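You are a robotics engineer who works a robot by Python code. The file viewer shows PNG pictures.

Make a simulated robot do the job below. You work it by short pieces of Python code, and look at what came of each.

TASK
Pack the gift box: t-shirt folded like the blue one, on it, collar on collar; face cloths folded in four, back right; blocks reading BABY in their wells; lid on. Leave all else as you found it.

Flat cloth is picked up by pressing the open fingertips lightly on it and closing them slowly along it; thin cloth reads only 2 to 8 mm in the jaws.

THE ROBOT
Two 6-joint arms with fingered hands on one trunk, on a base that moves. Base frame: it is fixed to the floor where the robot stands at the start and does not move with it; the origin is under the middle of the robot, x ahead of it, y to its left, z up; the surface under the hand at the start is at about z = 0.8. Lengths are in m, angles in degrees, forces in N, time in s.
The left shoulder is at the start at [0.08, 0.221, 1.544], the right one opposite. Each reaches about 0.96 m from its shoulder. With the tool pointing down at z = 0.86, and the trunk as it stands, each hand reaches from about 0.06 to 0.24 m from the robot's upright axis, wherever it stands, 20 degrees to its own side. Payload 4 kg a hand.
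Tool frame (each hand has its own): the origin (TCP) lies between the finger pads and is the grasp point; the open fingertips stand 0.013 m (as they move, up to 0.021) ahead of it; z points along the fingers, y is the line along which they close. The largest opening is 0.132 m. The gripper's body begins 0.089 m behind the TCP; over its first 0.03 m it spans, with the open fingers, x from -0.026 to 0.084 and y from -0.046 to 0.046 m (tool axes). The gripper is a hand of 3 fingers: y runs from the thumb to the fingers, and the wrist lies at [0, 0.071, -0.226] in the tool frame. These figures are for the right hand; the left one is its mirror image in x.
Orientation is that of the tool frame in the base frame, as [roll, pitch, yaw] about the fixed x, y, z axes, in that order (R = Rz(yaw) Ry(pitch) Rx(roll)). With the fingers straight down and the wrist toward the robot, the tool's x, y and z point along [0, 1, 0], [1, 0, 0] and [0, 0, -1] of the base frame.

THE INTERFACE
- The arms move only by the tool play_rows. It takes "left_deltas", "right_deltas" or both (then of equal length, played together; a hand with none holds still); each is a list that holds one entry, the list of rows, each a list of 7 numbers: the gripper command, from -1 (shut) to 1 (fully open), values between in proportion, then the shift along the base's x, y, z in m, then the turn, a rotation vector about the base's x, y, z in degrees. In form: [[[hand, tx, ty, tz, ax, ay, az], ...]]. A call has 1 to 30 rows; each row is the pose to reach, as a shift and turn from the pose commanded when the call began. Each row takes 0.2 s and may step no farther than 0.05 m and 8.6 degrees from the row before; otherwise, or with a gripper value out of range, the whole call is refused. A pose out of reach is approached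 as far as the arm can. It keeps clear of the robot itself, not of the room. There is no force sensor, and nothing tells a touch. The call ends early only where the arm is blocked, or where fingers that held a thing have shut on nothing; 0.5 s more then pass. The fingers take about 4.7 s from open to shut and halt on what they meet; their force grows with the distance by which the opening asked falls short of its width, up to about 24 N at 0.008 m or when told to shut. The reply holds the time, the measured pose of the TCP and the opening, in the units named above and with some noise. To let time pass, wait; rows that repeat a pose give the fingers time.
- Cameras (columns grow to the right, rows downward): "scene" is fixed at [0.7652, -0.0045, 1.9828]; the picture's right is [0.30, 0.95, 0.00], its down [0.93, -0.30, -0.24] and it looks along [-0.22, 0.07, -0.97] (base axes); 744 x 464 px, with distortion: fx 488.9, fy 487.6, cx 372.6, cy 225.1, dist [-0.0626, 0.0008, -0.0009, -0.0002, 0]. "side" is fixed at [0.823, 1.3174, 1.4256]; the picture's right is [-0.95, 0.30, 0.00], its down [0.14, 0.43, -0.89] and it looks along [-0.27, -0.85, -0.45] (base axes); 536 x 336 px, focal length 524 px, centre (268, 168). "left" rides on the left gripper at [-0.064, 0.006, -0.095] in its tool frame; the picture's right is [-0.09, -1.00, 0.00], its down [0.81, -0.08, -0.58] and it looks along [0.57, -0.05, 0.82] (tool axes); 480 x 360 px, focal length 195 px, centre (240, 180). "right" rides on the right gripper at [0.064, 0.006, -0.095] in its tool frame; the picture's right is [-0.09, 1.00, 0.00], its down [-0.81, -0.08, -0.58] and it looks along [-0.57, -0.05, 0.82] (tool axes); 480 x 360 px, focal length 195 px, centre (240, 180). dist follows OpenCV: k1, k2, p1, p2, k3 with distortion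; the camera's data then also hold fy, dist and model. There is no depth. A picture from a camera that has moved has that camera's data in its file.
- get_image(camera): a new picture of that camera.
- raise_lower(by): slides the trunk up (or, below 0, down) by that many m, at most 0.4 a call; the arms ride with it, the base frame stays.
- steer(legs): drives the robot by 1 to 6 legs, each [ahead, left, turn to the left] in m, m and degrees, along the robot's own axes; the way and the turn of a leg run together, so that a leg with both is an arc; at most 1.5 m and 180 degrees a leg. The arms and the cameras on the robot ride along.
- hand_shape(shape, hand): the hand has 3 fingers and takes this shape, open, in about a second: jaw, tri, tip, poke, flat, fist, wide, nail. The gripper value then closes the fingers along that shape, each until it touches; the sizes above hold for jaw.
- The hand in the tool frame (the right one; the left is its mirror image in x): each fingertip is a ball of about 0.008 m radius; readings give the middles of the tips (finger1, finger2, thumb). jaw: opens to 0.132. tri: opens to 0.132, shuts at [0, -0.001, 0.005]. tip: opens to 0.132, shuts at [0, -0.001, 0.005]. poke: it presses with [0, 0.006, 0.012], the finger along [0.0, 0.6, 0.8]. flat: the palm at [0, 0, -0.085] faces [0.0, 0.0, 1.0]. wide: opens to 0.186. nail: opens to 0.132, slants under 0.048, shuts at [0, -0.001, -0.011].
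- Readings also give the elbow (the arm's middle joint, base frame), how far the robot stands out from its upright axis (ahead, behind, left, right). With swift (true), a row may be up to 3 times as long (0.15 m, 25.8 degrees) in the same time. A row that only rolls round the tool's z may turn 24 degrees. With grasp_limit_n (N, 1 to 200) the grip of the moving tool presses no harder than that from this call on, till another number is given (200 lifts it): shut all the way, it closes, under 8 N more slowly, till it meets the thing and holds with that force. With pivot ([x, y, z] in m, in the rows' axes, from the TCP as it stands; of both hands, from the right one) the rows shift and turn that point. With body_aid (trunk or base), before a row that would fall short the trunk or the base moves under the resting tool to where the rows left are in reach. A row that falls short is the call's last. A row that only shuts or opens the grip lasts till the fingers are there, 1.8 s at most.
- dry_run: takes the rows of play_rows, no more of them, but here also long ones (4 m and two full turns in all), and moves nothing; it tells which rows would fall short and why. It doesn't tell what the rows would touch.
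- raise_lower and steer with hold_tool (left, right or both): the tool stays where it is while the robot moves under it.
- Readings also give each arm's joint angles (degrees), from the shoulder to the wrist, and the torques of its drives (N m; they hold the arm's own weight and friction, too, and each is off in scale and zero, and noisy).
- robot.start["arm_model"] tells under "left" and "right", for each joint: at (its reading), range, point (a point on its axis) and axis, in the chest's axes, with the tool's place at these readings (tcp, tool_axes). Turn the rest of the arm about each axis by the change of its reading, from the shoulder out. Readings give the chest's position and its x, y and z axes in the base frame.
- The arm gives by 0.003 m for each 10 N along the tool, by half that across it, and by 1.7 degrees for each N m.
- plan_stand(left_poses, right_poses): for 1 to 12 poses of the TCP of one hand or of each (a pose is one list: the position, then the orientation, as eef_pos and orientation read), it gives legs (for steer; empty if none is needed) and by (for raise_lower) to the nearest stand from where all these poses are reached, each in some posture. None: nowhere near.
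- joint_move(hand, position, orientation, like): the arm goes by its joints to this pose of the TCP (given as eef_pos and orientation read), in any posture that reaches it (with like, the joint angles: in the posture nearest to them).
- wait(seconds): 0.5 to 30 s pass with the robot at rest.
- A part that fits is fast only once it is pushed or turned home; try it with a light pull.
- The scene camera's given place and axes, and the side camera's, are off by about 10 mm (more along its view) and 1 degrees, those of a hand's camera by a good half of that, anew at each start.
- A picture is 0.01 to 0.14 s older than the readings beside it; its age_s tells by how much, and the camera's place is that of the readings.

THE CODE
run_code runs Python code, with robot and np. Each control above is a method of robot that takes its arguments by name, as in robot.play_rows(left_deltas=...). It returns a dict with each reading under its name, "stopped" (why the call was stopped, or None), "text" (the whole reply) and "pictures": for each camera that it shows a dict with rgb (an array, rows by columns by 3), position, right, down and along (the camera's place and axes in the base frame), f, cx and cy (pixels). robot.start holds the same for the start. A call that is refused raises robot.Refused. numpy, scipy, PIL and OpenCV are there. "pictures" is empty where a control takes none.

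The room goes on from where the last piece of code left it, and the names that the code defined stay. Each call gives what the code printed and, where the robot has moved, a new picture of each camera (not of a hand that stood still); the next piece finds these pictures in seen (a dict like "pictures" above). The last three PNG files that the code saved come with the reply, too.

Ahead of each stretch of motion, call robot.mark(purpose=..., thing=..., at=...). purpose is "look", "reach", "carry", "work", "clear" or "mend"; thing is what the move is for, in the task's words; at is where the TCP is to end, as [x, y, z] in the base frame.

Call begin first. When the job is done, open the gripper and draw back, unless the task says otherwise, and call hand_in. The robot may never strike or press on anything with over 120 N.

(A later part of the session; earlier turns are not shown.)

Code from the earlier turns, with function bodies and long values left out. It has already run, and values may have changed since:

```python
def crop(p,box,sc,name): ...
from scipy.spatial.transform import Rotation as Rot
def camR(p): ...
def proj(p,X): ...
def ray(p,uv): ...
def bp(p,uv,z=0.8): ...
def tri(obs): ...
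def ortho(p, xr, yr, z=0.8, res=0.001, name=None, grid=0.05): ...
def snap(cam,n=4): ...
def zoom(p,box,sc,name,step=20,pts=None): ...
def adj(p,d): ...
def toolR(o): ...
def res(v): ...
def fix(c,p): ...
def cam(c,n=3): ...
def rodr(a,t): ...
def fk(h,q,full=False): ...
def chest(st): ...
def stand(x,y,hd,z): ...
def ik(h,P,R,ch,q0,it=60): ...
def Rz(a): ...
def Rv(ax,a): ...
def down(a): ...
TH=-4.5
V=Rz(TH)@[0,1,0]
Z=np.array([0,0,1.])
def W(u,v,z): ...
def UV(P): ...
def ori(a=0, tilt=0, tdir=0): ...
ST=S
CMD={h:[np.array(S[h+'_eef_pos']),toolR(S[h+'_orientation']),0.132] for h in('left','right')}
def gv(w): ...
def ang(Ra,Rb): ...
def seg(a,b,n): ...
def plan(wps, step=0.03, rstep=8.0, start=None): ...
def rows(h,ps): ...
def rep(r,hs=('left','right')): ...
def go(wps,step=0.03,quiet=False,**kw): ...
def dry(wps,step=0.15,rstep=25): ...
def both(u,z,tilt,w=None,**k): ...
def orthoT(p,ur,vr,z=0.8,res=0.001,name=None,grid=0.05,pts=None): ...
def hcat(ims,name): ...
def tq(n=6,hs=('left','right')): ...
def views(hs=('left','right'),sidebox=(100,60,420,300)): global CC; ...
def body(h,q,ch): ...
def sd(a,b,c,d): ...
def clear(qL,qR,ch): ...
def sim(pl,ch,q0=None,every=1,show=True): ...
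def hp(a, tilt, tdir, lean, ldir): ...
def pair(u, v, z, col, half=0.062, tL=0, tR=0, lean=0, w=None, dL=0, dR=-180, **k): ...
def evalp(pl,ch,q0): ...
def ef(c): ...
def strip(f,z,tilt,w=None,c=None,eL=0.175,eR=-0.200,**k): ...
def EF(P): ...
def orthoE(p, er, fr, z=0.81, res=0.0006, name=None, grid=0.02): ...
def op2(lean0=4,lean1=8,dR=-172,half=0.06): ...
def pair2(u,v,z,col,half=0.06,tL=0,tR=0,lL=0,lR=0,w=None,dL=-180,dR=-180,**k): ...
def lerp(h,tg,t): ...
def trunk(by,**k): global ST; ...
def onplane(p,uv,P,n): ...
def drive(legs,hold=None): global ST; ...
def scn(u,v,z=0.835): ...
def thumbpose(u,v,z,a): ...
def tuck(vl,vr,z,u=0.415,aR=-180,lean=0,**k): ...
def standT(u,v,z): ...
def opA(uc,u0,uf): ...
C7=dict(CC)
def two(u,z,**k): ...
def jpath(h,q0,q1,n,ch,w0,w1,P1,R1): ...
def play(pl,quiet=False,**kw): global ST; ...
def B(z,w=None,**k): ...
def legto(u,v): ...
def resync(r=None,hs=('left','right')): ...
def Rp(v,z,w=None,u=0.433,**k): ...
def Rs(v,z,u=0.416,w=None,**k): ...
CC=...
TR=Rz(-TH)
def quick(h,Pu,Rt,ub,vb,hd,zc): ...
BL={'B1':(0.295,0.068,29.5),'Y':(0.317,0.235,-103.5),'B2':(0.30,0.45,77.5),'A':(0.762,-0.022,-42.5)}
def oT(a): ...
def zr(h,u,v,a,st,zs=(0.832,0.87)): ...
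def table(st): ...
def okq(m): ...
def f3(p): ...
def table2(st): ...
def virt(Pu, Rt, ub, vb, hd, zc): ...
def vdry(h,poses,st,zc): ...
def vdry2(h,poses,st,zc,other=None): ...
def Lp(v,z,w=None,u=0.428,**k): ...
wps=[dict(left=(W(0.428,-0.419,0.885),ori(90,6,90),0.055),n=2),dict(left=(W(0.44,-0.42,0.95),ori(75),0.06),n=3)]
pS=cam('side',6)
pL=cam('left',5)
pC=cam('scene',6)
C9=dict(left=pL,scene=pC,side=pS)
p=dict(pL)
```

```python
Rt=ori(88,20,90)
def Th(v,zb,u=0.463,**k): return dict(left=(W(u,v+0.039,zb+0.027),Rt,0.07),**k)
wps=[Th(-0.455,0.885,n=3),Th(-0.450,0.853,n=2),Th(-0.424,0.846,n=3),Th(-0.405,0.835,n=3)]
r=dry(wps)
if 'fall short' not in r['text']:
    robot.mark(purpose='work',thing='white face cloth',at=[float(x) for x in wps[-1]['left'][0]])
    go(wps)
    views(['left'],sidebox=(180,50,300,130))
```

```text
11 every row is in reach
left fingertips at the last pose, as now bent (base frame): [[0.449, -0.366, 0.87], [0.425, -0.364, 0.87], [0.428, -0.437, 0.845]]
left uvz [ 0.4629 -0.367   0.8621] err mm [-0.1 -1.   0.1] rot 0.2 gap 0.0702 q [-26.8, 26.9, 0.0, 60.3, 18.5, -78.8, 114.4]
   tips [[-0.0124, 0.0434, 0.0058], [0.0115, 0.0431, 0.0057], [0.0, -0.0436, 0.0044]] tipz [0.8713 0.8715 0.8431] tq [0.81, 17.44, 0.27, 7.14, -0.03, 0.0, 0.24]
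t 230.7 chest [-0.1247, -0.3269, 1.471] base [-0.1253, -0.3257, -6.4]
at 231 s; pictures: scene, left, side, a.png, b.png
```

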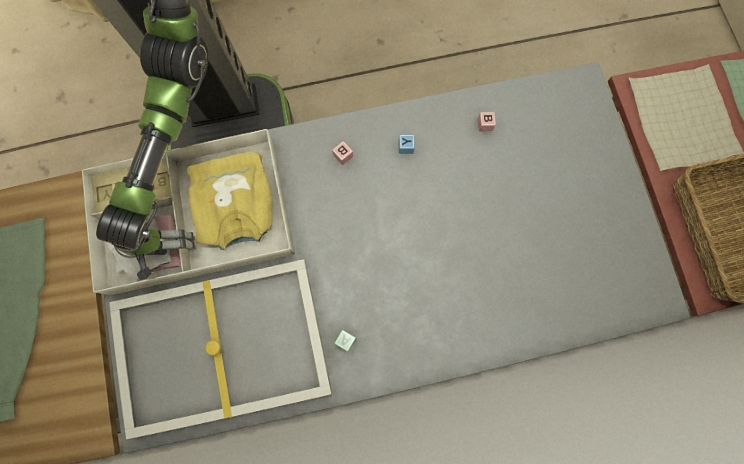

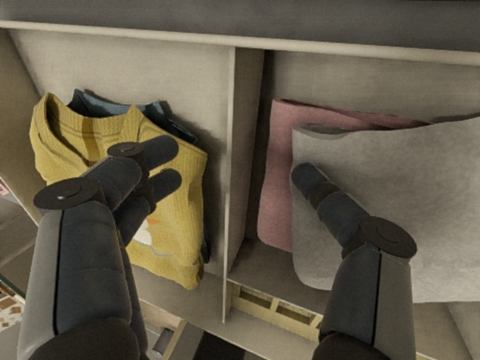

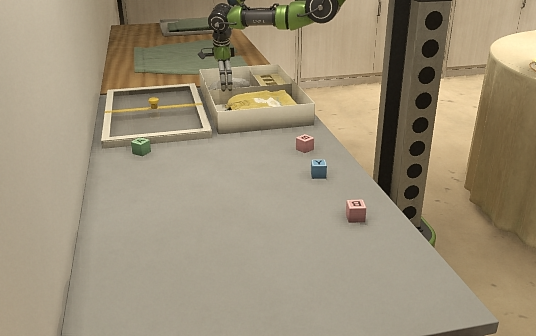

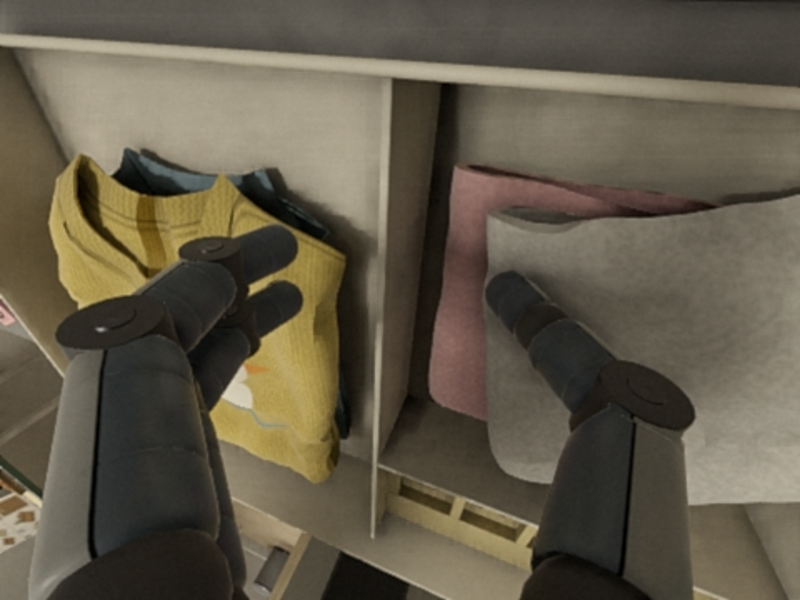

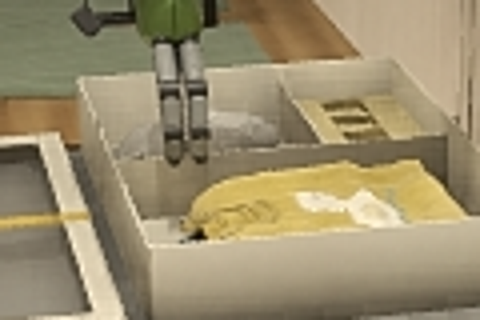

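```python
robot.mark(purpose='clear',thing='white face cloth',at=[float(x) for x in W(0.465,-0.355,0.935)])
wps=[dict(left=(W(0.463,-0.366,0.89),ori(86,19,88),0.07),n=2),dict(left=(W(0.465,-0.355,0.935),ori(70,14,60),0.068),n=3)]
go(wps)
views(['left'],sidebox=(180,50,300,130))
pS=cam('side',6);zoom(pS,(190,55,270,105),14,'b.png',step=10)
orthoT(CC['left'],(0.31,0.56),(-0.60,-0.33),z=0.835,res=0.0003,name='c.png',grid=0.02)
```

```text
left uvz [ 0.4643 -0.3555  0.9346] err mm [-0.7 -0.5 -0.4] rot 0.2 gap 0.0681 q [-23.3, 22.4, 0.0, 79.4, 26.0, -96.0, 98.2]
   tips [[-0.012, 0.0424, 0.0048], [0.0119, 0.0424, 0.0047], [0.0002, -0.043, 0.004]] tipz [0.9407 0.9397 0.9204] tq [1.2, 17.58, -0.53, 7.76, 0.25, 0.0, 0.19]
t 232.4 chest [-0.1247, -0.3267, 1.471] base [-0.1253, -0.3257, -6.4]
at 232 s; pictures: scene, left, side, a.png, b.png, c.png
```

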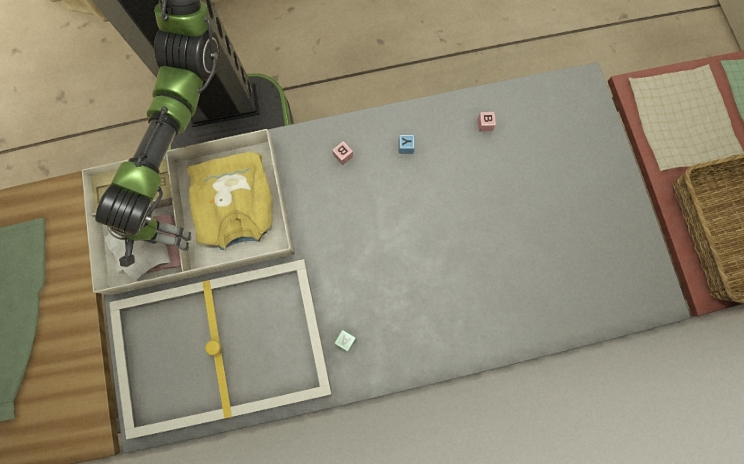

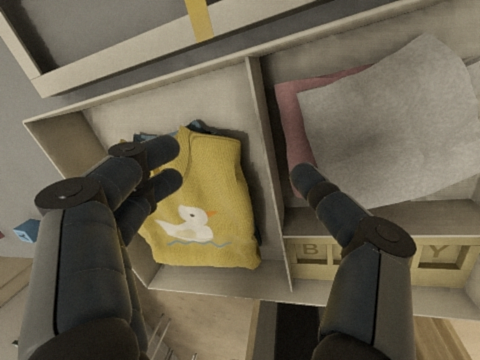

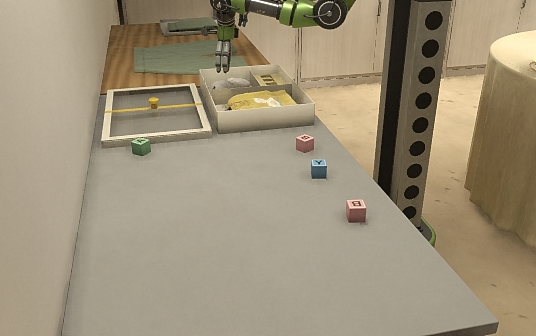

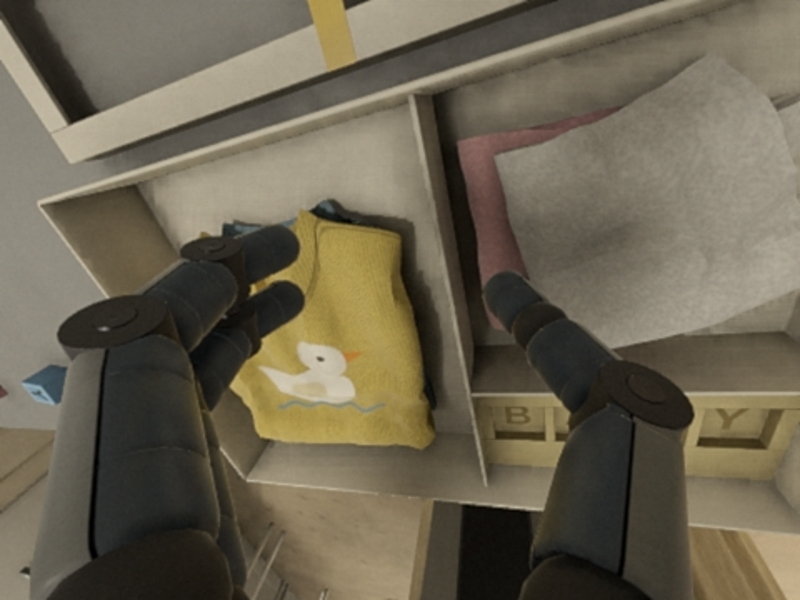

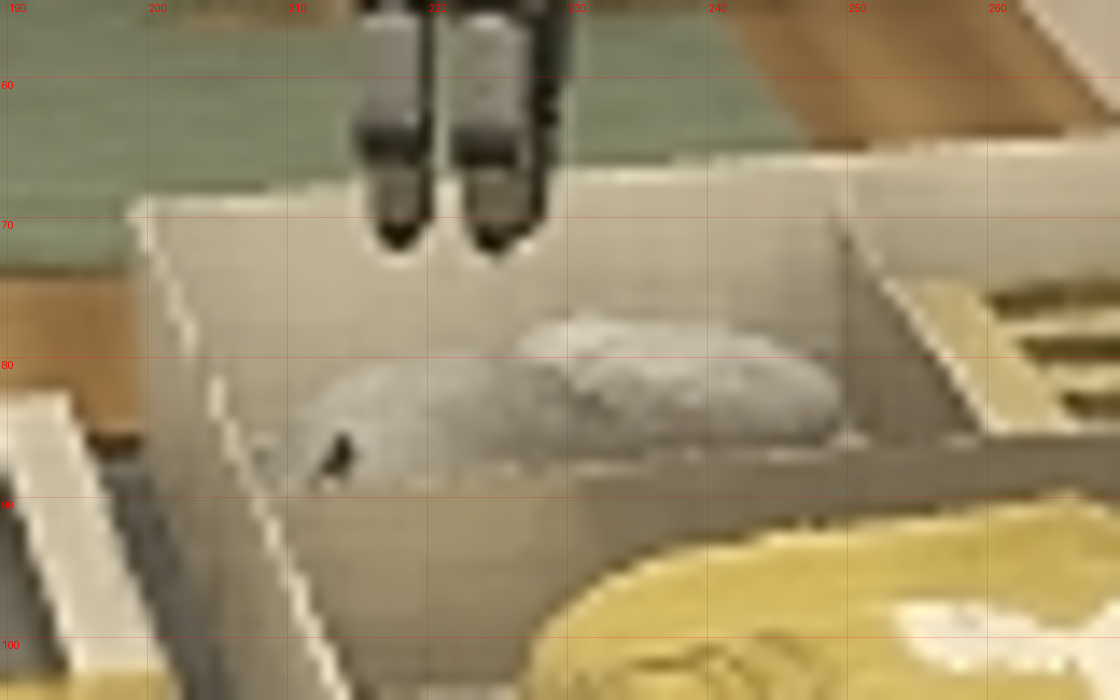

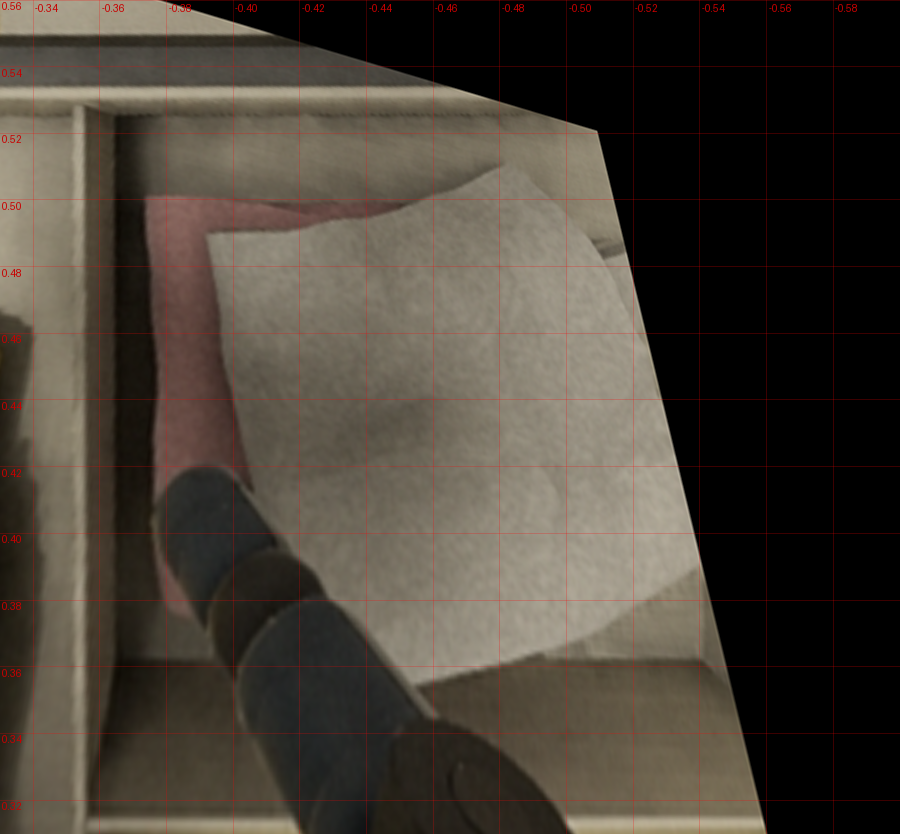

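```python
pC=cam('scene',8)
ims=[orthoT(pC,(u-0.04,u+0.04),(v-0.04,v+0.04),z=0.8355,res=0.0002,grid=0.01) for b,(u,v,a) in BL.items()]
hcat(ims,'a.png')
pathY=[dict(left=(W(0.47,-0.27,0.945),ori(35,22,15),0.066)),dict(left=(W(0.46,-0.12,0.95),ori(-10,27,0),0.064)),dict(left=(W(0.42,0.04,0.945),ori(-52,17,15),0.062)),dict(left=(W(0.355,0.18,0.925),ori(-90,5,25),0.06)),dict(left=(W(0.317,0.235,0.885),ori(-103.5),0.058))]
q=sim(plan(pathY,0.045),chest(ST),every=2)
r=dry(pathY+[dict(left=(W(0.317,0.235,0.83),ori(-103.5),0.058))])
```

```text
0  l [-21, 22, 81, 26, -99, 90] e0.000 dq8 (np.float64(0.315), 0, 0)
2  l [-18, 19, 86, 24, -106, 74] e0.000 dq8 (np.float64(0.318), 0, 0)
4  l [-15, 16, 90, 21, -112, 56] e0.000 dq9 (np.float64(0.32), 0, 0)
6  l [-10, 14, 94, 13, -115, 36] e0.025 dq10 (np.float64(0.321), 0, 0)
8  l [-5, 12, 97, 4, -115, 14] e0.049 dq11 (np.float64(0.322), 0, 0)
10  l [0, 10, 99, -7, -115, -9] e0.044 dq12 (np.float64(0.322), 0, 0)
12  l [4, 9, 99, -19, -115, -31] e0.039 dq11 (np.float64(0.322), 0, 0)
14  l [9, 9, 99, -30, -115, -52] e0.004 dq10 (np.float64(0.322), 0, 0)
16  l [13, 7, 100, -38, -107, -69] e0.000 dq8 (np.float64(0.322), 0, 0)
18  l [21, 6, 100, -38, -95, -90] e0.000 dq10 (np.float64(0.322), 0, 0)
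20  l [29, 5, 99, -36, -83, -110] e0.000 dq10 (np.float64(0.322), 0, 0)
22  l [39, 6, 95, -29, -71, -131] e0.000 dq10 (np.float64(0.322), 0, 0)
23  l [44, 7, 91, -24, -65, -141] e0.000 dq11 (np.float64(0.322), 0, 0)
worst 0.0506 clear (np.float64(0.315), 0, 0)
10 left hand would fall short: row 3, 4, 5, 6, 7, 8, 9, 10 (row 3: joint 5 at its end (1 is at the shoulder); short by 0.051 m and 15.0 degrees; another posture of the arm reaches the last pose; with body_aid the robot looks for a place from which the rows are in reach)
left fingertips at the last pose, as now bent (base frame): [[0.31, 0.172, 0.825], [0.332, 0.165, 0.825], [0.347, 0.249, 0.826]]
at 232 s; pictures: scene, side, a.png
```

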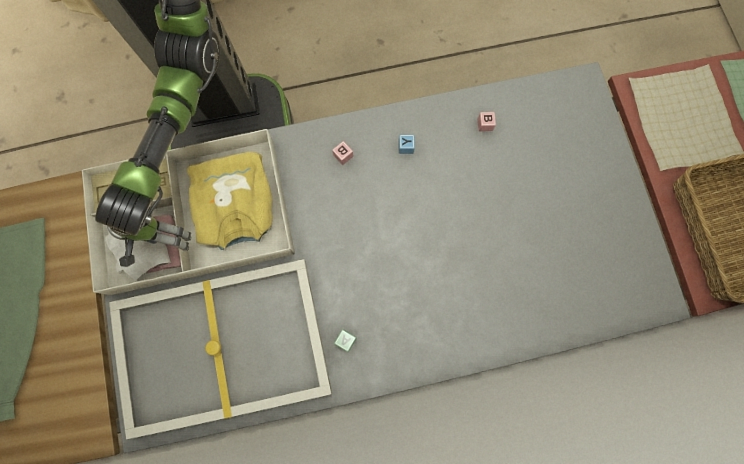

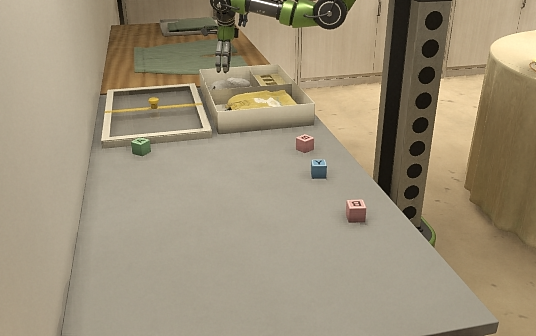

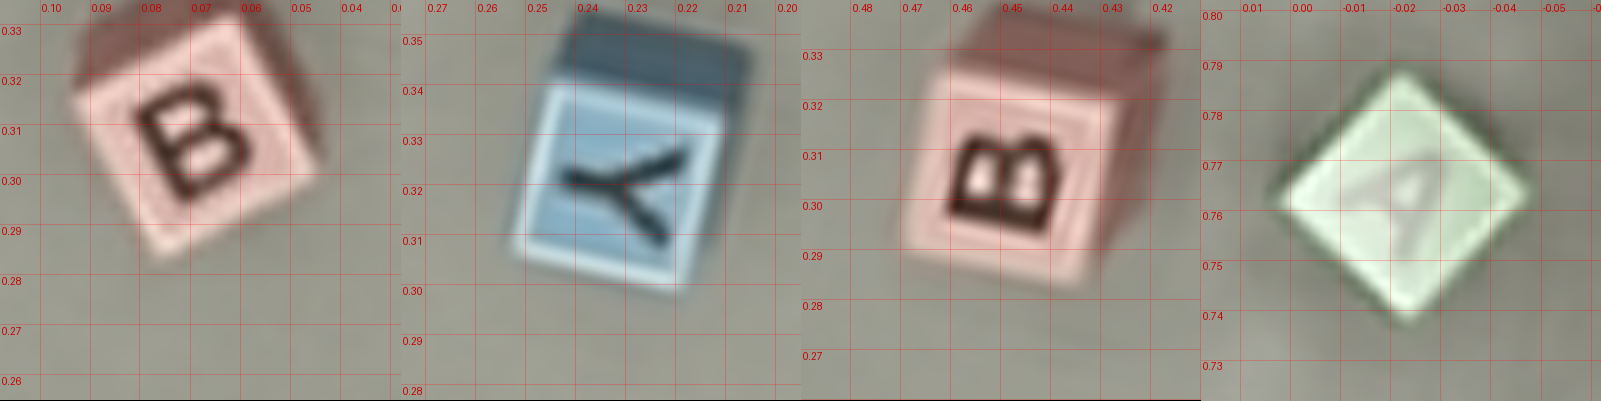

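```python
from scipy.interpolate import PchipInterpolator,CubicSpline
from scipy.ndimage import gaussian_filter1d,maximum_filter1d
def standnow():
    x,y,h0=ST['robot x, y, heading'];p=UV(np.array([x,y,0.]));return (p[0],p[1],h0-TH),ST['chest position'][2]
def yawtilt(R):
    Rt=TR@R;z=Rt[:,2];ax=np.cross(-Z,z);s=np.linalg.norm(ax);t=np.degrees(np.arctan2(s,-z[2]))
    tv=ax/s*t if s>1e-9 else np.zeros(3)
    R0=Rot.from_rotvec(-tv,degrees=True).as_matrix()@Rt
    return np.degrees(np.arctan2(R0[1,1],R0[0,1])),tv
def flow(h,pts,step=0.042,rstep=8.0,pmax=109,start=None,st=None,nmin=1):
    # pts: (u,v,z,a,w); starts from CMD; yaw is taken as given (unwrapped near the first point's)
    P0,R0,w0=(start or CMD[h]);a0,tv0=yawtilt(R0);a0+=360*np.round((pts[0][3]-a0)/360)
    K=np.array([[*UV(P0),a0,w0]]+[list(p) for p in pts],float)
    d=np.maximum(np.linalg.norm(np.diff(K[:,:3],axis=0),axis=1)/step,np.abs(np.diff(K[:,3]))/rstep)+0.3;s=np.r_[0,np.cumsum(d)]
    t=np.linspace(0,s[-1],241);X=PchipInterpolator(s,K)(t)
    sta,zc=st or standnow();need=np.zeros(len(t));hd=np.zeros(len(t))
    for i,x in enumerate(X):
        Rb=oT(0) ; R1=Rz(x[3])@Rb;m=quick(h,x[:3],R1,*sta,zc)
        shp=np.array([sta[0],sta[1],0])+Rz(sta[2])@np.array([0.081,0.22 if h=='left' else -0.22,0])
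        hd[i]=np.degrees(np.arctan2(x[1]-shp[1],x[0]-shp[0]))
        ax=np.cross(Rz(hd[i])@[1,0,0],Z)
        for tl in np.arange(0,70,1.):
            m=quick(h,x[:3],Rv(ax,tl)@R1,*sta,zc)
            if m is not None and m['pitch']<=pmax and m['D']<0.71: break
        need[i]=tl
    sm=gaussian_filter1d(maximum_filter1d(need,31),12,mode='nearest');e=np.clip(np.minimum(t/s[-1],1-t/s[-1])/0.15,0,1);e=e*e*(3-2*e)
    sm=np.maximum(sm*e,need*(np.arange(len(t))<len(t)-1)*(np.arange(len(t))>0))
    out=[]
    for i,x in enumerate(X):
        f=np.clip(1-t[i]/s[-1]/0.3,0,1);tv=np.cross(Rz(hd[i])@[1,0,0],Z)*sm[i]+tv0*f*f*(3-2*f)
        out.append([W(*x[:3]),TR.T@Rot.from_rotvec(tv,degrees=True).as_matrix()@Rz(x[3])@oT(0),x[4]])
    c=np.r_[0,np.cumsum([max(np.linalg.norm(out[i+1][0]-out[i][0])/step,ang(out[i+1][1],out[i][1])/rstep,1e-4) for i in range(len(out)-1)])]
    n=max(nmin,int(np.ceil(c[-1]*1.03)));idx=np.clip(np.searchsorted(c,np.arange(1,n+1)*c[-1]/n-1e-9),0,len(out)-1);idx[-1]=len(out)-1
    res=[out[i] for i in idx];prev=[P0,R0];mx=[0,0]
    for o in res: mx=[max(mx[0],np.linalg.norm(o[0]-prev[0])),max(mx[1],ang(o[1],prev[1]))];prev=o
    print(h,'rows',n,'max step',np.round(mx,3),'max tilt %.0f'%sm.max())
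    return res
def drypl(pl):
    N=len(next(iter(pl.values())))
    if N>30:
        idx=np.unique(np.round(np.linspace(0,N-1,30)).astype(int)); pl={h:[pl[h][i] for i in idx] for h in pl}
    r=robot.dry_run(**{h+'_deltas':[rows(h,pl[h])] for h in pl}); print(N,[l for l in r['text'].split('\n') if 'fingertips' not in l]); return 'fall short' not in r['text']
BL={'B1':(0.308,0.069,28),'Y':(0.3195,0.2315,-103),'B2':(0.304,0.4485,78),'A':(0.7625,-0.0228,-44)}
plY={'left':flow('left',[(0.50,-0.16,0.93,5,0.064),(0.45,0.06,0.92,-58,0.06),(0.345,0.21,0.905,-97,0.058),(0.3195,0.2315,0.875,-103,0.058)])}
q=sim(plY,chest(ST),every=3);drypl(plY)
```

```text
left rows 26 max step [0.039 8.472] max tilt 35
0  l [-20, 24, 77, 27, -101, 88] e0.000 dq10 (np.float64(0.315), 0, 0)
3  l [-13, 15, 89, 29, -100, 61] e0.000 dq8 (np.float64(0.32), 0, 0)
6  l [-5, 11, 92, 22, -105, 30] e0.000 dq11 (np.float64(0.322), 0, 0)
9  l [-1, 10, 93, 5, -109, 6] e0.000 dq8 (np.float64(0.322), 0, 0)
12  l [2, 9, 95, -14, -107, -18] e0.000 dq8 (np.float64(0.322), 0, 0)
15  l [7, 9, 94, -31, -104, -43] e0.000 dq9 (np.float64(0.322), 0, 0)
18  l [13, 12, 89, -40, -101, -70] e0.000 dq9 (np.float64(0.322), 0, 0)
21  l [23, 14, 86, -40, -92, -100] e0.000 dq10 (np.float64(0.322), 0, 0)
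24  l [39, 8, 92, -29, -72, -133] e0.000 dq11 (np.float64(0.322), 0, 0)
25  l [43, 7, 89, -25, -64, -140] e0.000 dq8 (np.float64(0.322), 0, 0)
worst 0.0 clear (np.float64(0.315), 0, 0)
26 ['every row is in reach']
at 232 s; pictures: scene, side
```

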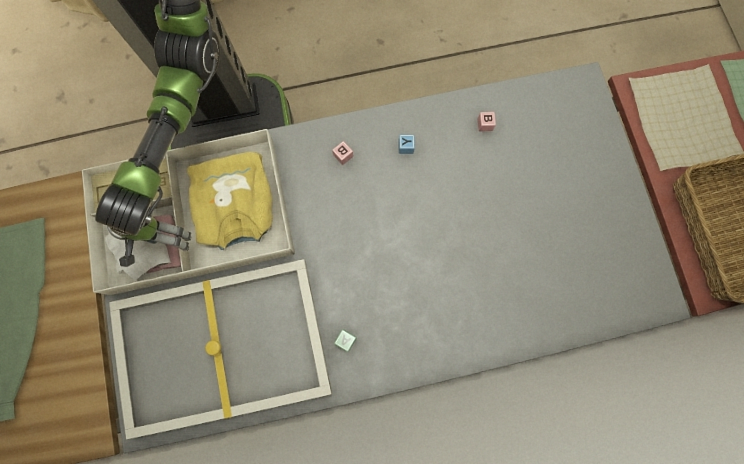

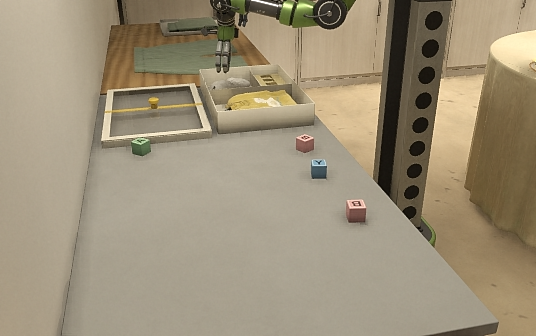

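```python
C10={'left':cam('left',5)}
robot.mark(purpose='reach',thing='block Y',at=[float(x) for x in W(0.3195,0.2315,0.832)])
play(plY)
C11={c:cam(c,5) for c in('left','scene','side')}
orthoT(C11['left'],(0.27,0.37),(0.18,0.28),z=0.8355,res=0.00015,name='a.png',grid=0.01)
orthoT(C11['scene'],(0.19,0.56),(-0.60,-0.07),z=0.835,res=0.0005,name='b.png',grid=0.05)
zoom(C11['side'],(190,55,320,140),10,'c.png',step=10)
```

```text
left uvz [0.3194 0.2308 0.8745] err mm [-0.1 -0.7 -0.5] rot 0.2 gap 0.0583 q [43.0, 6.0, 0.0, 90.1, -24.8, -64.1, -139.7]
   tips [[-0.0117, 0.0374, 0.005], [0.0128, 0.0359, 0.0052], [0.0005, -0.038, 0.0041]] tipz [0.8695 0.8693 0.8704] tq [0.0, 12.29, 0.32, 8.06, -0.53, 0.4, 0.28]
t 239.0 chest [-0.1253, -0.325, 1.471] base [-0.1253, -0.3257, -6.4]
at 239 s; pictures: scene, left, side, a.png, b.png, c.png
```

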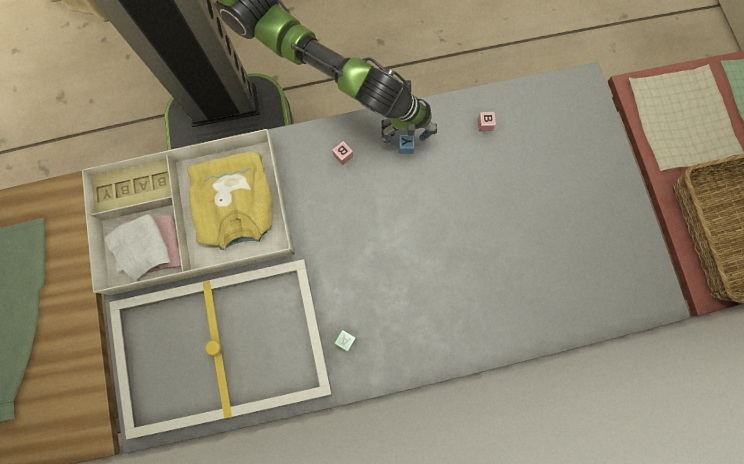

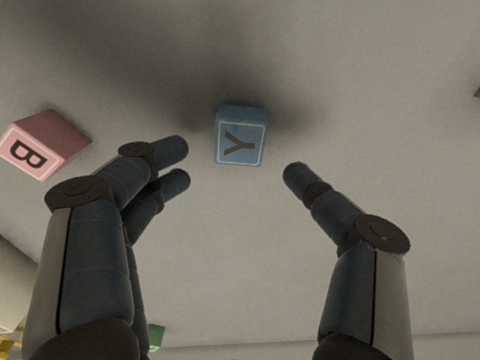

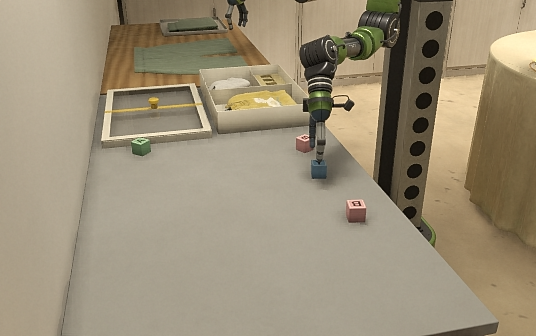

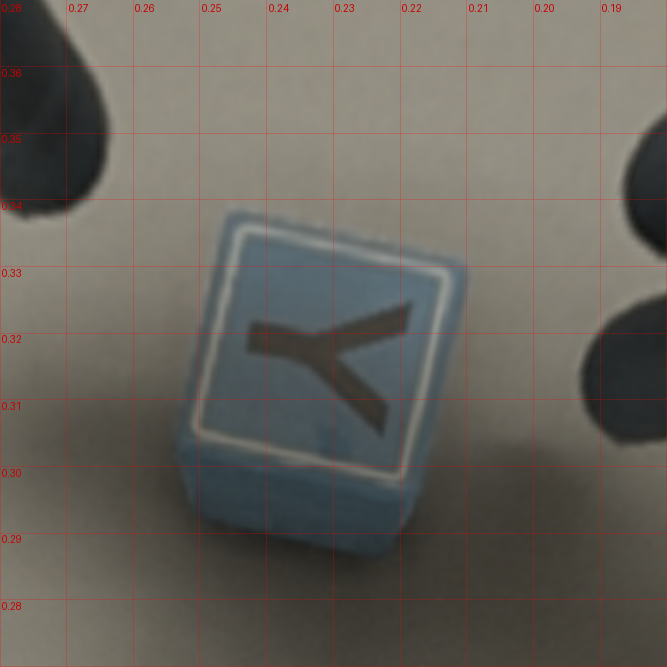

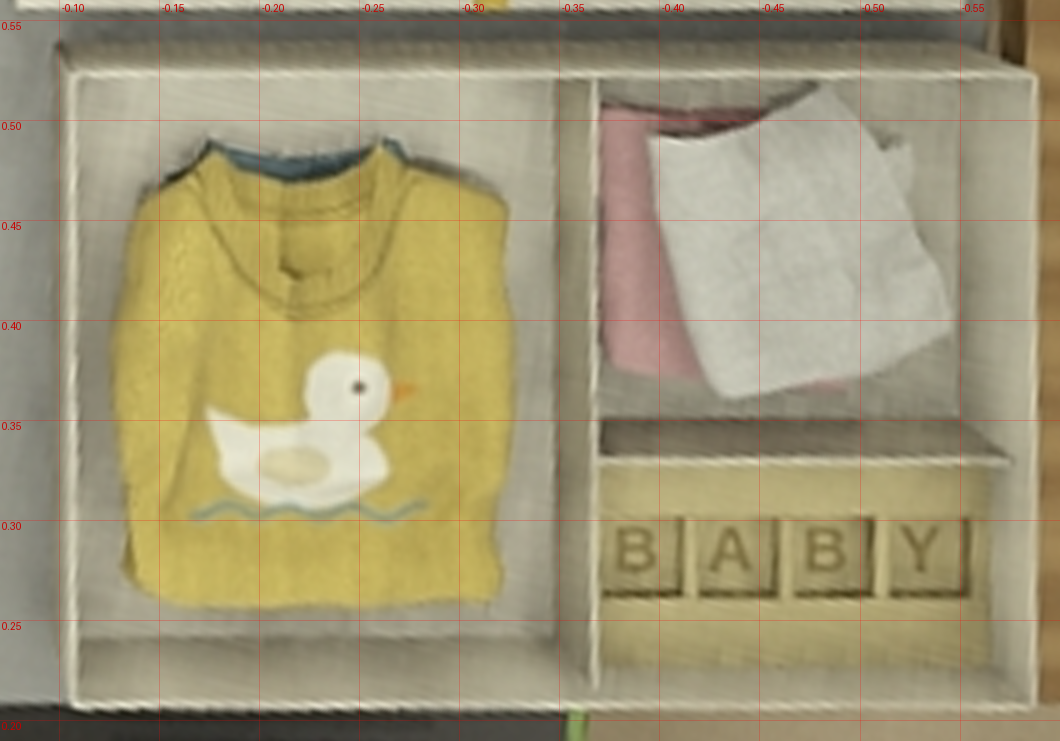

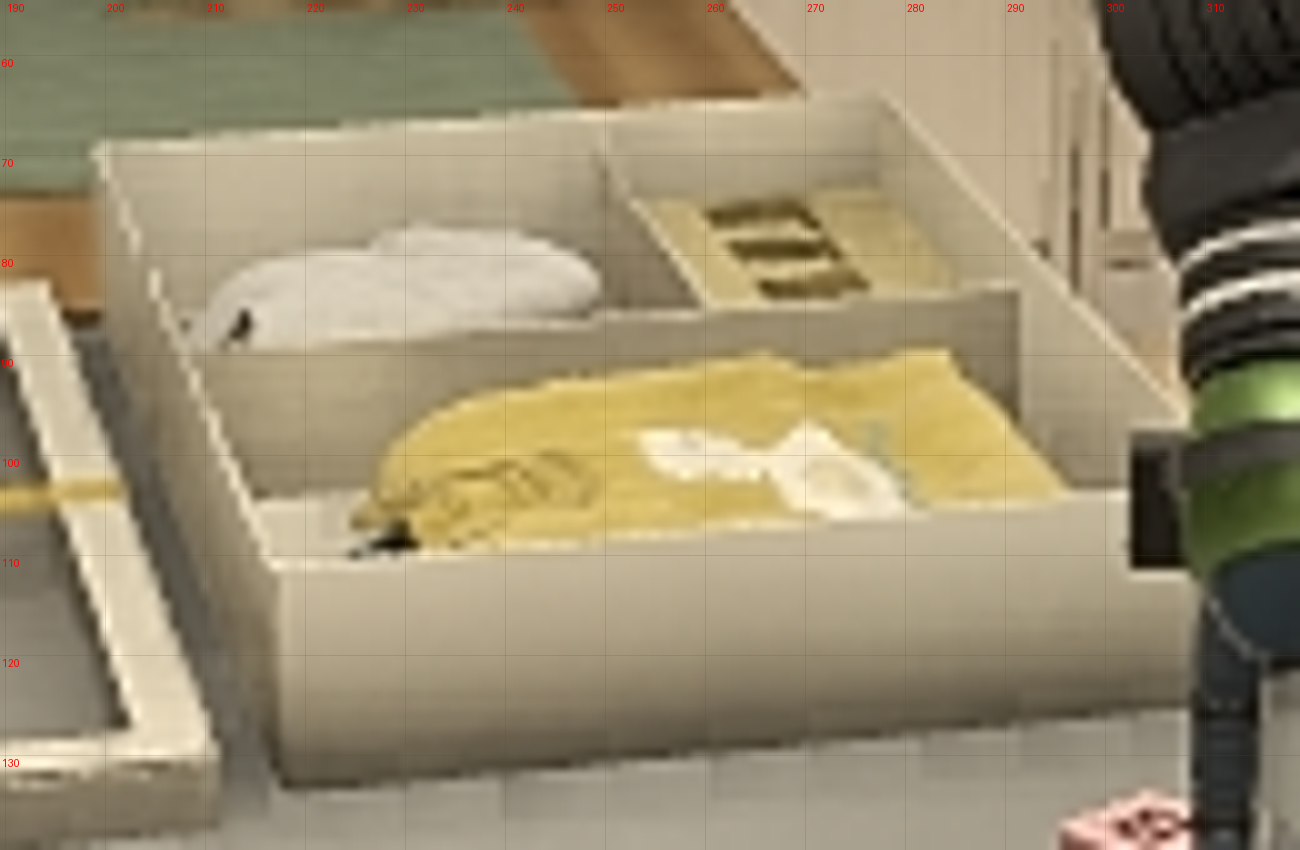

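```python
def br(p,g=0.75,k=1.15):
    q=dict(p); q['rgb']=np.clip((p['rgb']/255.)**g*255*k,0,255).astype(np.uint8); return q
zoom(br(C10['left']),(280,225,480,300),7,'a.png',step=10)
zoom(C11['scene'],(88,165,178,215),14,'b.png',step=10)
```

```text
at 239 s; pictures: a.png, b.png
```

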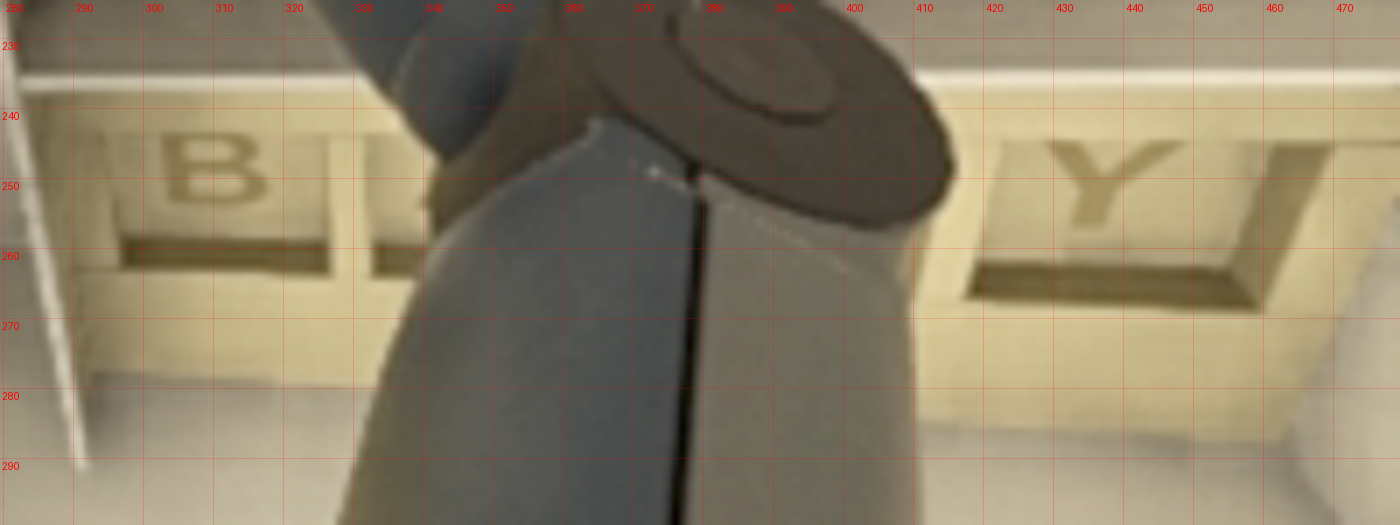

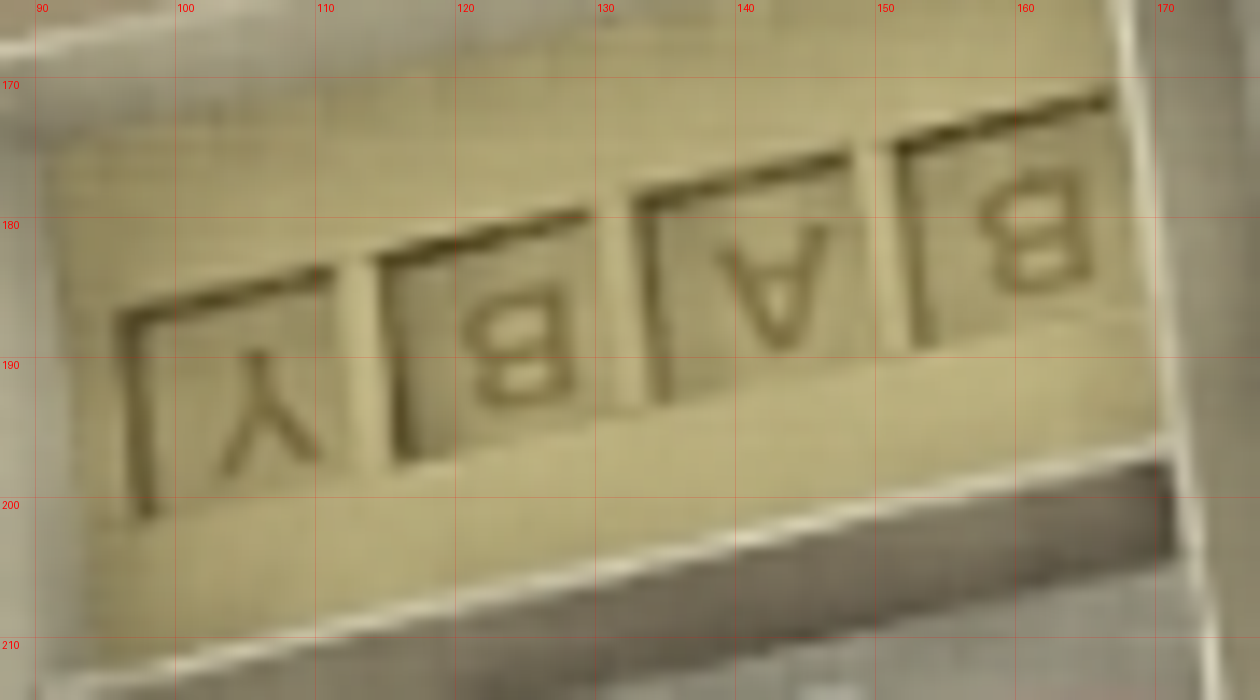

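```python
from scipy.optimize import least_squares
def zp(box,sc,x,y): return np.array([box[0]+x/sc-.5,box[1]+y/sc-.5])
# (well k, su(+1 far), sv(+1 left), top?)
obs=[]
b9=(195,170)
for k,su,sv,top,x,y in [(0,-1,1,1,228,430),(0,-1,-1,1,397,409),(0,1,1,1,193,308),(0,1,-1,1,380,283),(1,-1,1,1,434,404),(1,-1,-1,1,608,382),(1,1,1,1,408,279),(1,1,-1,1,609,254),(2,-1,1,1,643,377),(2,1,1,1,636,250),(2,-1,-1,1,824,354),(1,-1,-1,0,603,357)]:
    obs.append((C9['left'],k,su,sv,top,zp(b9,7,x,y),1))
b10=(280,225)
for k,su,sv,top,x,y in [(0,-1,1,1,121,268),(0,-1,-1,1,332,277),(0,1,1,1,108,133),(0,1,-1,1,329,136),(1,-1,1,1,373,278),(1,1,1,1,366,137),(3,-1,1,1,964,299),(3,-1,-1,1,1264,313),(3,1,1,1,1003,142),(3,1,-1,1,1337,143),(3,-1,-1,0,1226,267)]:
    obs.append((C10['left'],k,su,sv,top,zp(b10,7,x,y),1))
def wc(x,k,su,sv,top):
    uw,v0,pt,s,zt,dp,th=x[:7];c=np.array([uw,v0,0]);d=Rz(th)@np.array([su*s/2,-(k-1.5)*pt+sv*s/2,0]);q=c+d
    return W(q[0],q[1],zt-(0 if top else dp))
def res(x): return np.concatenate([(proj(p,wc(x,k,su,sv,top))-uv)*w for p,k,su,sv,top,uv,w in obs])
f=least_squares(res,[0.282,-0.462,0.0475,0.04,0.835,0.012,0],x_scale=[.001]*6+[.5]);print(np.round(f.x,4),np.sqrt(np.mean(f.fun**2)))
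obs0=list(obs)
bs=(88,165)
for k,su,sv,top,x,y in [(3,-1,-1,1,112,312),(3,-1,1,1,335,263),(3,1,-1,1,137,520),(2,-1,-1,1,373,255),(2,-1,1,1,592,203),(2,1,-1,1,393,465),(1,-1,-1,1,630,193),(1,-1,1,1,852,146),(1,1,-1,1,651,405),(0,-1,-1,1,890,139),(0,-1,1,1,1113,88),(0,1,-1,1,912,350)]:
    obs.append((C11['scene'],k,su,sv,top,zp(bs,14,x,y),1))
f2=least_squares(res,f.x,x_scale=[.001]*6+[.5]);print(np.round(f2.x,4),np.sqrt(np.mean(f2.fun**2)))
# side camera: insert's line on the right wall
print(UV(onplane(C11['side'],(265,74),W(0.3,-0.566,0.8),V)[0]),UV(onplane(C11['side'],(265,64.3),W(0.3,-0.568,0.8),V)[0]))
for uv in [(232,243.5),(290,237.3)]: print('front wall line',UV(bp(C9['left'],uv,f.x[4])))
for uv in [(232,264.5),(300,257)]: print('front rim',UV(bp(C9['left'],uv,0.872)))
for uv in [(230,204),(290,195.5)]: print('divider',UV(bp(C9['left'],uv,0.86)))
```

```text
[ 0.2777 -0.4631  0.0482  0.0408  0.8335  0.0088  0.091 ] 0.37356364884583126
[ 0.2814 -0.4622  0.0474  0.0403  0.8368  0.0088  0.0943] 0.3659170273758513
[ 0.2762 -0.566   0.832 ] [ 0.2754 -0.568   0.8699]
front wall line [ 0.2236 -0.3723  0.8335]
front wall line [ 0.223  -0.472   0.8335]
front rim [ 0.2222 -0.3731  0.872 ]
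front rim [ 0.2239 -0.4788  0.872 ]
divider [ 0.3377 -0.3921  0.86  ]
divider [ 0.3389 -0.4683  0.86  ]
at 239 s; pictures: none, as the robot has not moved
```

```python
Ry=ori(-103.2)
go([dict(left=(W(0.3173,0.2322,0.850),Ry,0.054),n=2),dict(left=(W(0.3173,0.2322,0.8320),Ry,0.048),n=2),dict(left=(None,None,0.040),n=2)],quiet=True,grasp_limit_n=12)
r=go([dict(left=(None,None,0.026),n=1),dict(left=(None,None,0.026),n=2)],grasp_limit_n=12)
pG=cam('left',4);zoom(br(pG),(150,100,340,260),6,'a.png',step=10)
```

```text
left uvz [0.3168 0.231  0.8311] err mm [-0.5 -1.2 -0.9] rot 0.3 gap 0.0345 q [43.3, 6.2, 0.0, 82.6, -26.4, -57.4, -136.3]
   tips [[-0.0123, 0.0249, 0.0054], [0.0119, 0.0253, 0.0052], [0.0006, -0.025, 0.0035]] tipz [0.8257 0.8259 0.8276] tq [0.69, 12.15, -0.28, 8.46, -0.42, 0.38, 0.16]
t 242.3 chest [-0.1253, -0.3249, 1.471] base [-0.1253, -0.3257, -6.4]
at 242 s; pictures: scene, left, side, a.png
```

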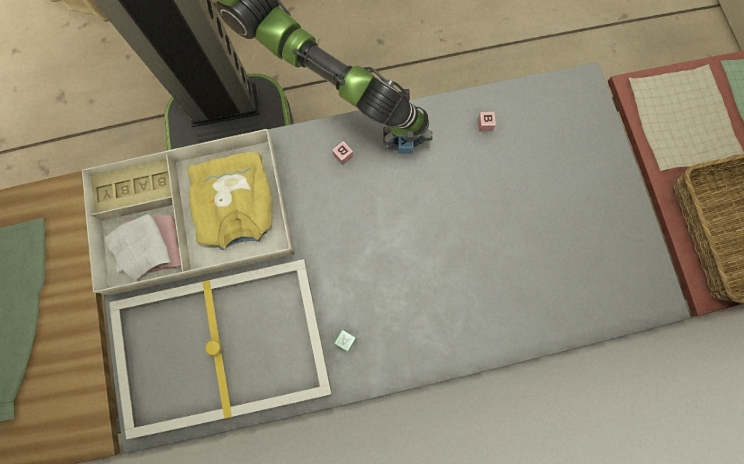

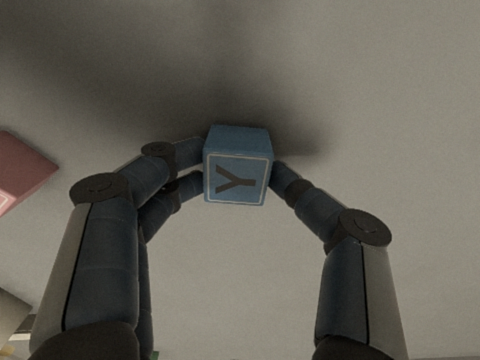

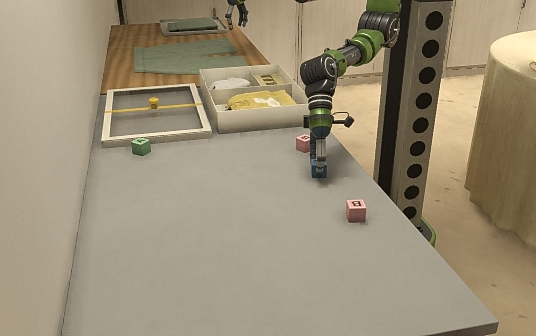

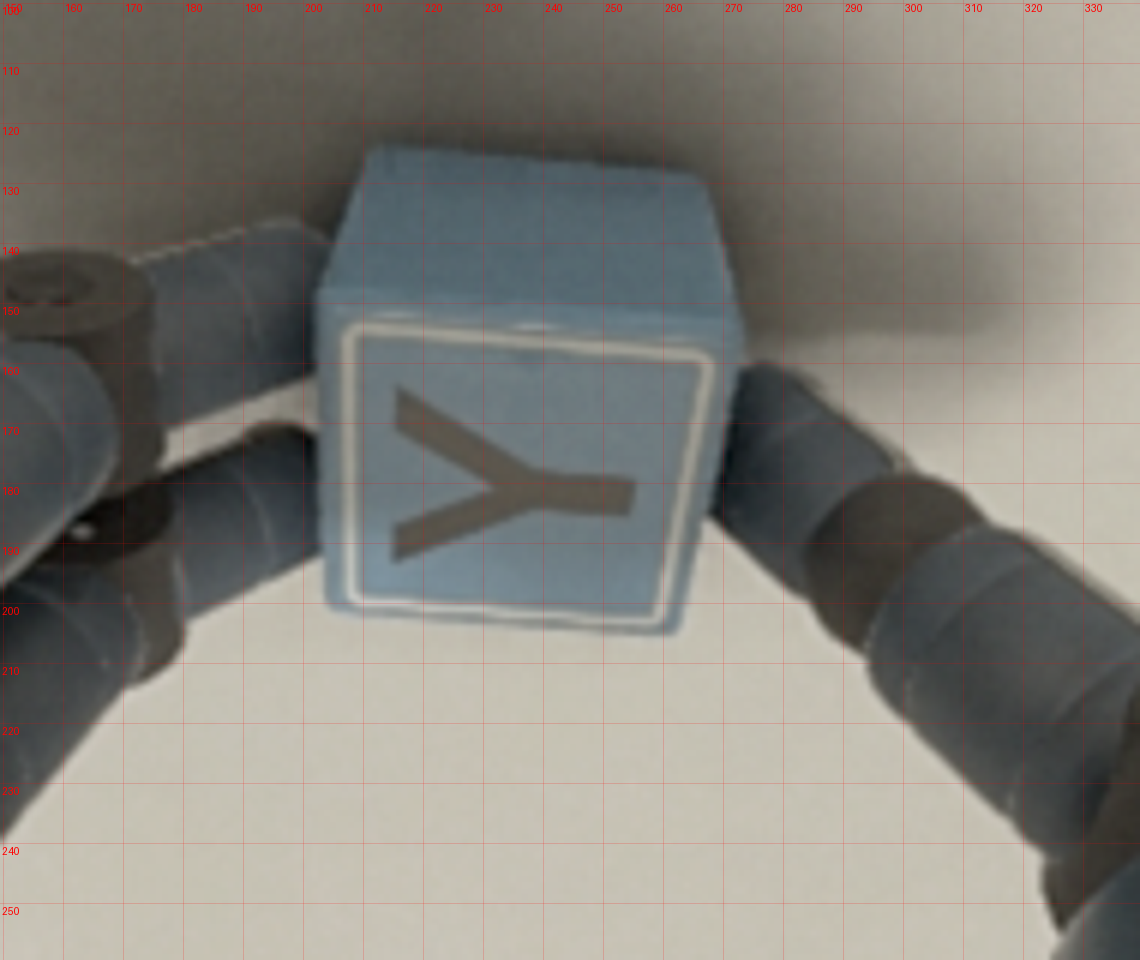

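```python
sta,zc=standnow()
for z in (0.857,0.88,0.9,0.92): print(z,{k:round(float(x),3) for k,x in quick('left',np.array([0.279,-0.535,z]),oT(0),*sta,zc).items()})
pl={'left':flow('left',[(0.319,0.228,0.865,-103,0.026),(0.38,0.10,0.915,-85,0.026),(0.42,-0.15,0.935,-45,0.026),(0.33,-0.43,0.93,-8,0.026),(0.283,-0.525,0.91,0,0.026),(0.279,-0.535,0.884,0,0.026)],pmax=111.5)}
q=sim(pl,chest(ST),every=3);ok=drypl(pl)
print([np.round(yawtilt(p[1])[1],1).tolist() for p in pl['left'][-6:]],[np.round(UV(p[0]),3).tolist() for p in pl['left'][-6:]])
```

```text
0.857 {'D': 0.675, 'pitch': 108.544, 'roll': 52.396, 'head': -47.3, 'elr': 0.236, 'elz': 1.163, 'elu': 0.131}
0.88 {'D': 0.662, 'pitch': 112.421, 'roll': 54.888, 'head': -47.3, 'elr': 0.234, 'elz': 1.159, 'elu': 0.127}
0.9 {'D': 0.651, 'pitch': 115.53, 'roll': 57.009, 'head': -47.3, 'elr': 0.233, 'elz': 1.158, 'elu': 0.126}
0.92 {'D': 0.64, 'pitch': 118.454, 'roll': 59.127, 'head': -47.3, 'elr': 0.232, 'elz': 1.157, 'elu': 0.125}
left rows 25 max step [0.043 8.186] max tilt 36
0  l [42, 6, 89, -26, -64, -138] e0.000 dq7 (np.float64(0.322), 0, 0)
3  l [26, 7, 95, -37, -85, -115] e0.000 dq8 (np.float64(0.322), 0, 0)
6  l [9, 4, 100, -42, -100, -84] e0.000 dq11 (np.float64(0.322), 0, 0)
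9  l [-3, -1, 106, -36, -105, -54] e0.000 dq10 (np.float64(0.322), 0, 0)
12  l [-13, -2, 108, -20, -109, -25] e0.000 dq9 (np.float64(0.322), 0, 0)
15  l [-23, -1, 108, 2, -111, 2] e0.000 dq9 (np.float64(0.322), 0, 0)
18  l [-33, 2, 103, 20, -108, 25] e0.000 dq8 (np.float64(0.268), 6, 0)
21  l [-43, 14, 88, 31, -111, 47] e0.000 dq6 (np.float64(0.198), 6, 0)
24  l [-47, 29, 58, 32, -113, 55] e0.000 dq11 (np.float64(0.191), 5, 0)
worst 0.0001 clear (np.float64(0.187), 6, 0)
25 ['every row is in reach']
[[-22.2, -22.4, 0.0], [-18.4, -16.1, 0.0], [-14.9, -11.8, 0.0], [-11.3, -8.2, 0.0], [-5.7, -4.0, 0.0], [0.0, 0.0, 0.0]] [[0.322, -0.447, 0.929], [0.306, -0.48, 0.925], [0.294, -0.503, 0.92], [0.283, -0.524, 0.911], [0.279, -0.534, 0.89], [0.279, -0.535, 0.884]]
at 242 s; pictures: scene, side
```

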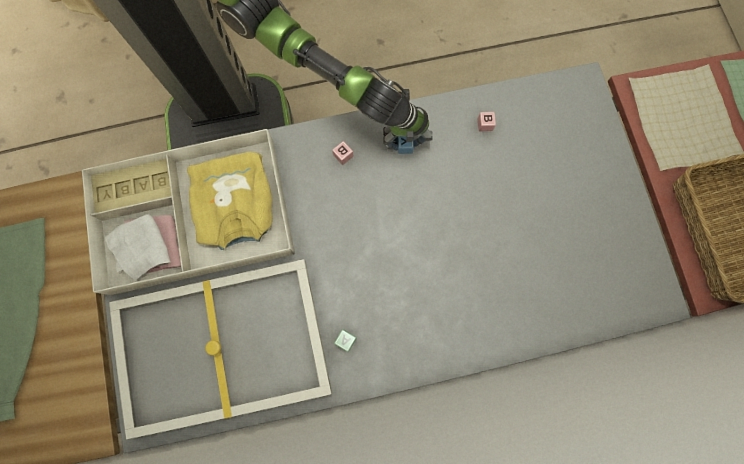

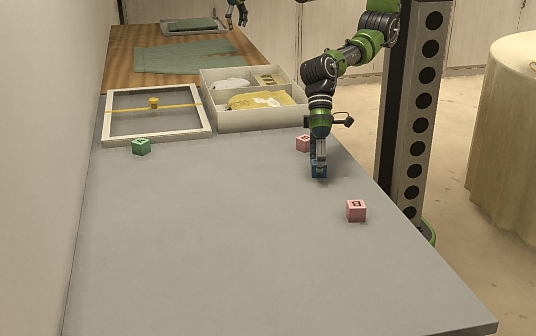

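```python
robot.mark(purpose='carry',thing='block Y',at=[float(x) for x in W(0.279,-0.535,0.857)])
play(pl)
pH=cam('left',5);zoom(br(pH),(160,60,330,230),7,'a.png',step=10)
zoom(cam('side',4),(230,20,320,100),10,'b.png',step=10)
```

```text
left uvz [ 0.279  -0.5372  0.883 ] err mm [ 0.  -2.2 -1. ] rot 0.1 gap 0.0345 q [-47.3, 28.8, 0.0, 59.1, 32.0, -112.9, 55.1]
   tips [[-0.0123, 0.0249, 0.0054], [0.0119, 0.0253, 0.0052], [0.0006, -0.025, 0.0035]] tipz [0.8776 0.8777 0.8795] tq [0.74, 17.96, -0.04, 7.44, 0.4, -0.44, 0.26]
t 248.4 chest [-0.1249, -0.3278, 1.471] base [-0.1253, -0.3257, -6.4]
at 248 s; pictures: scene, left, side, a.png, b.png
```

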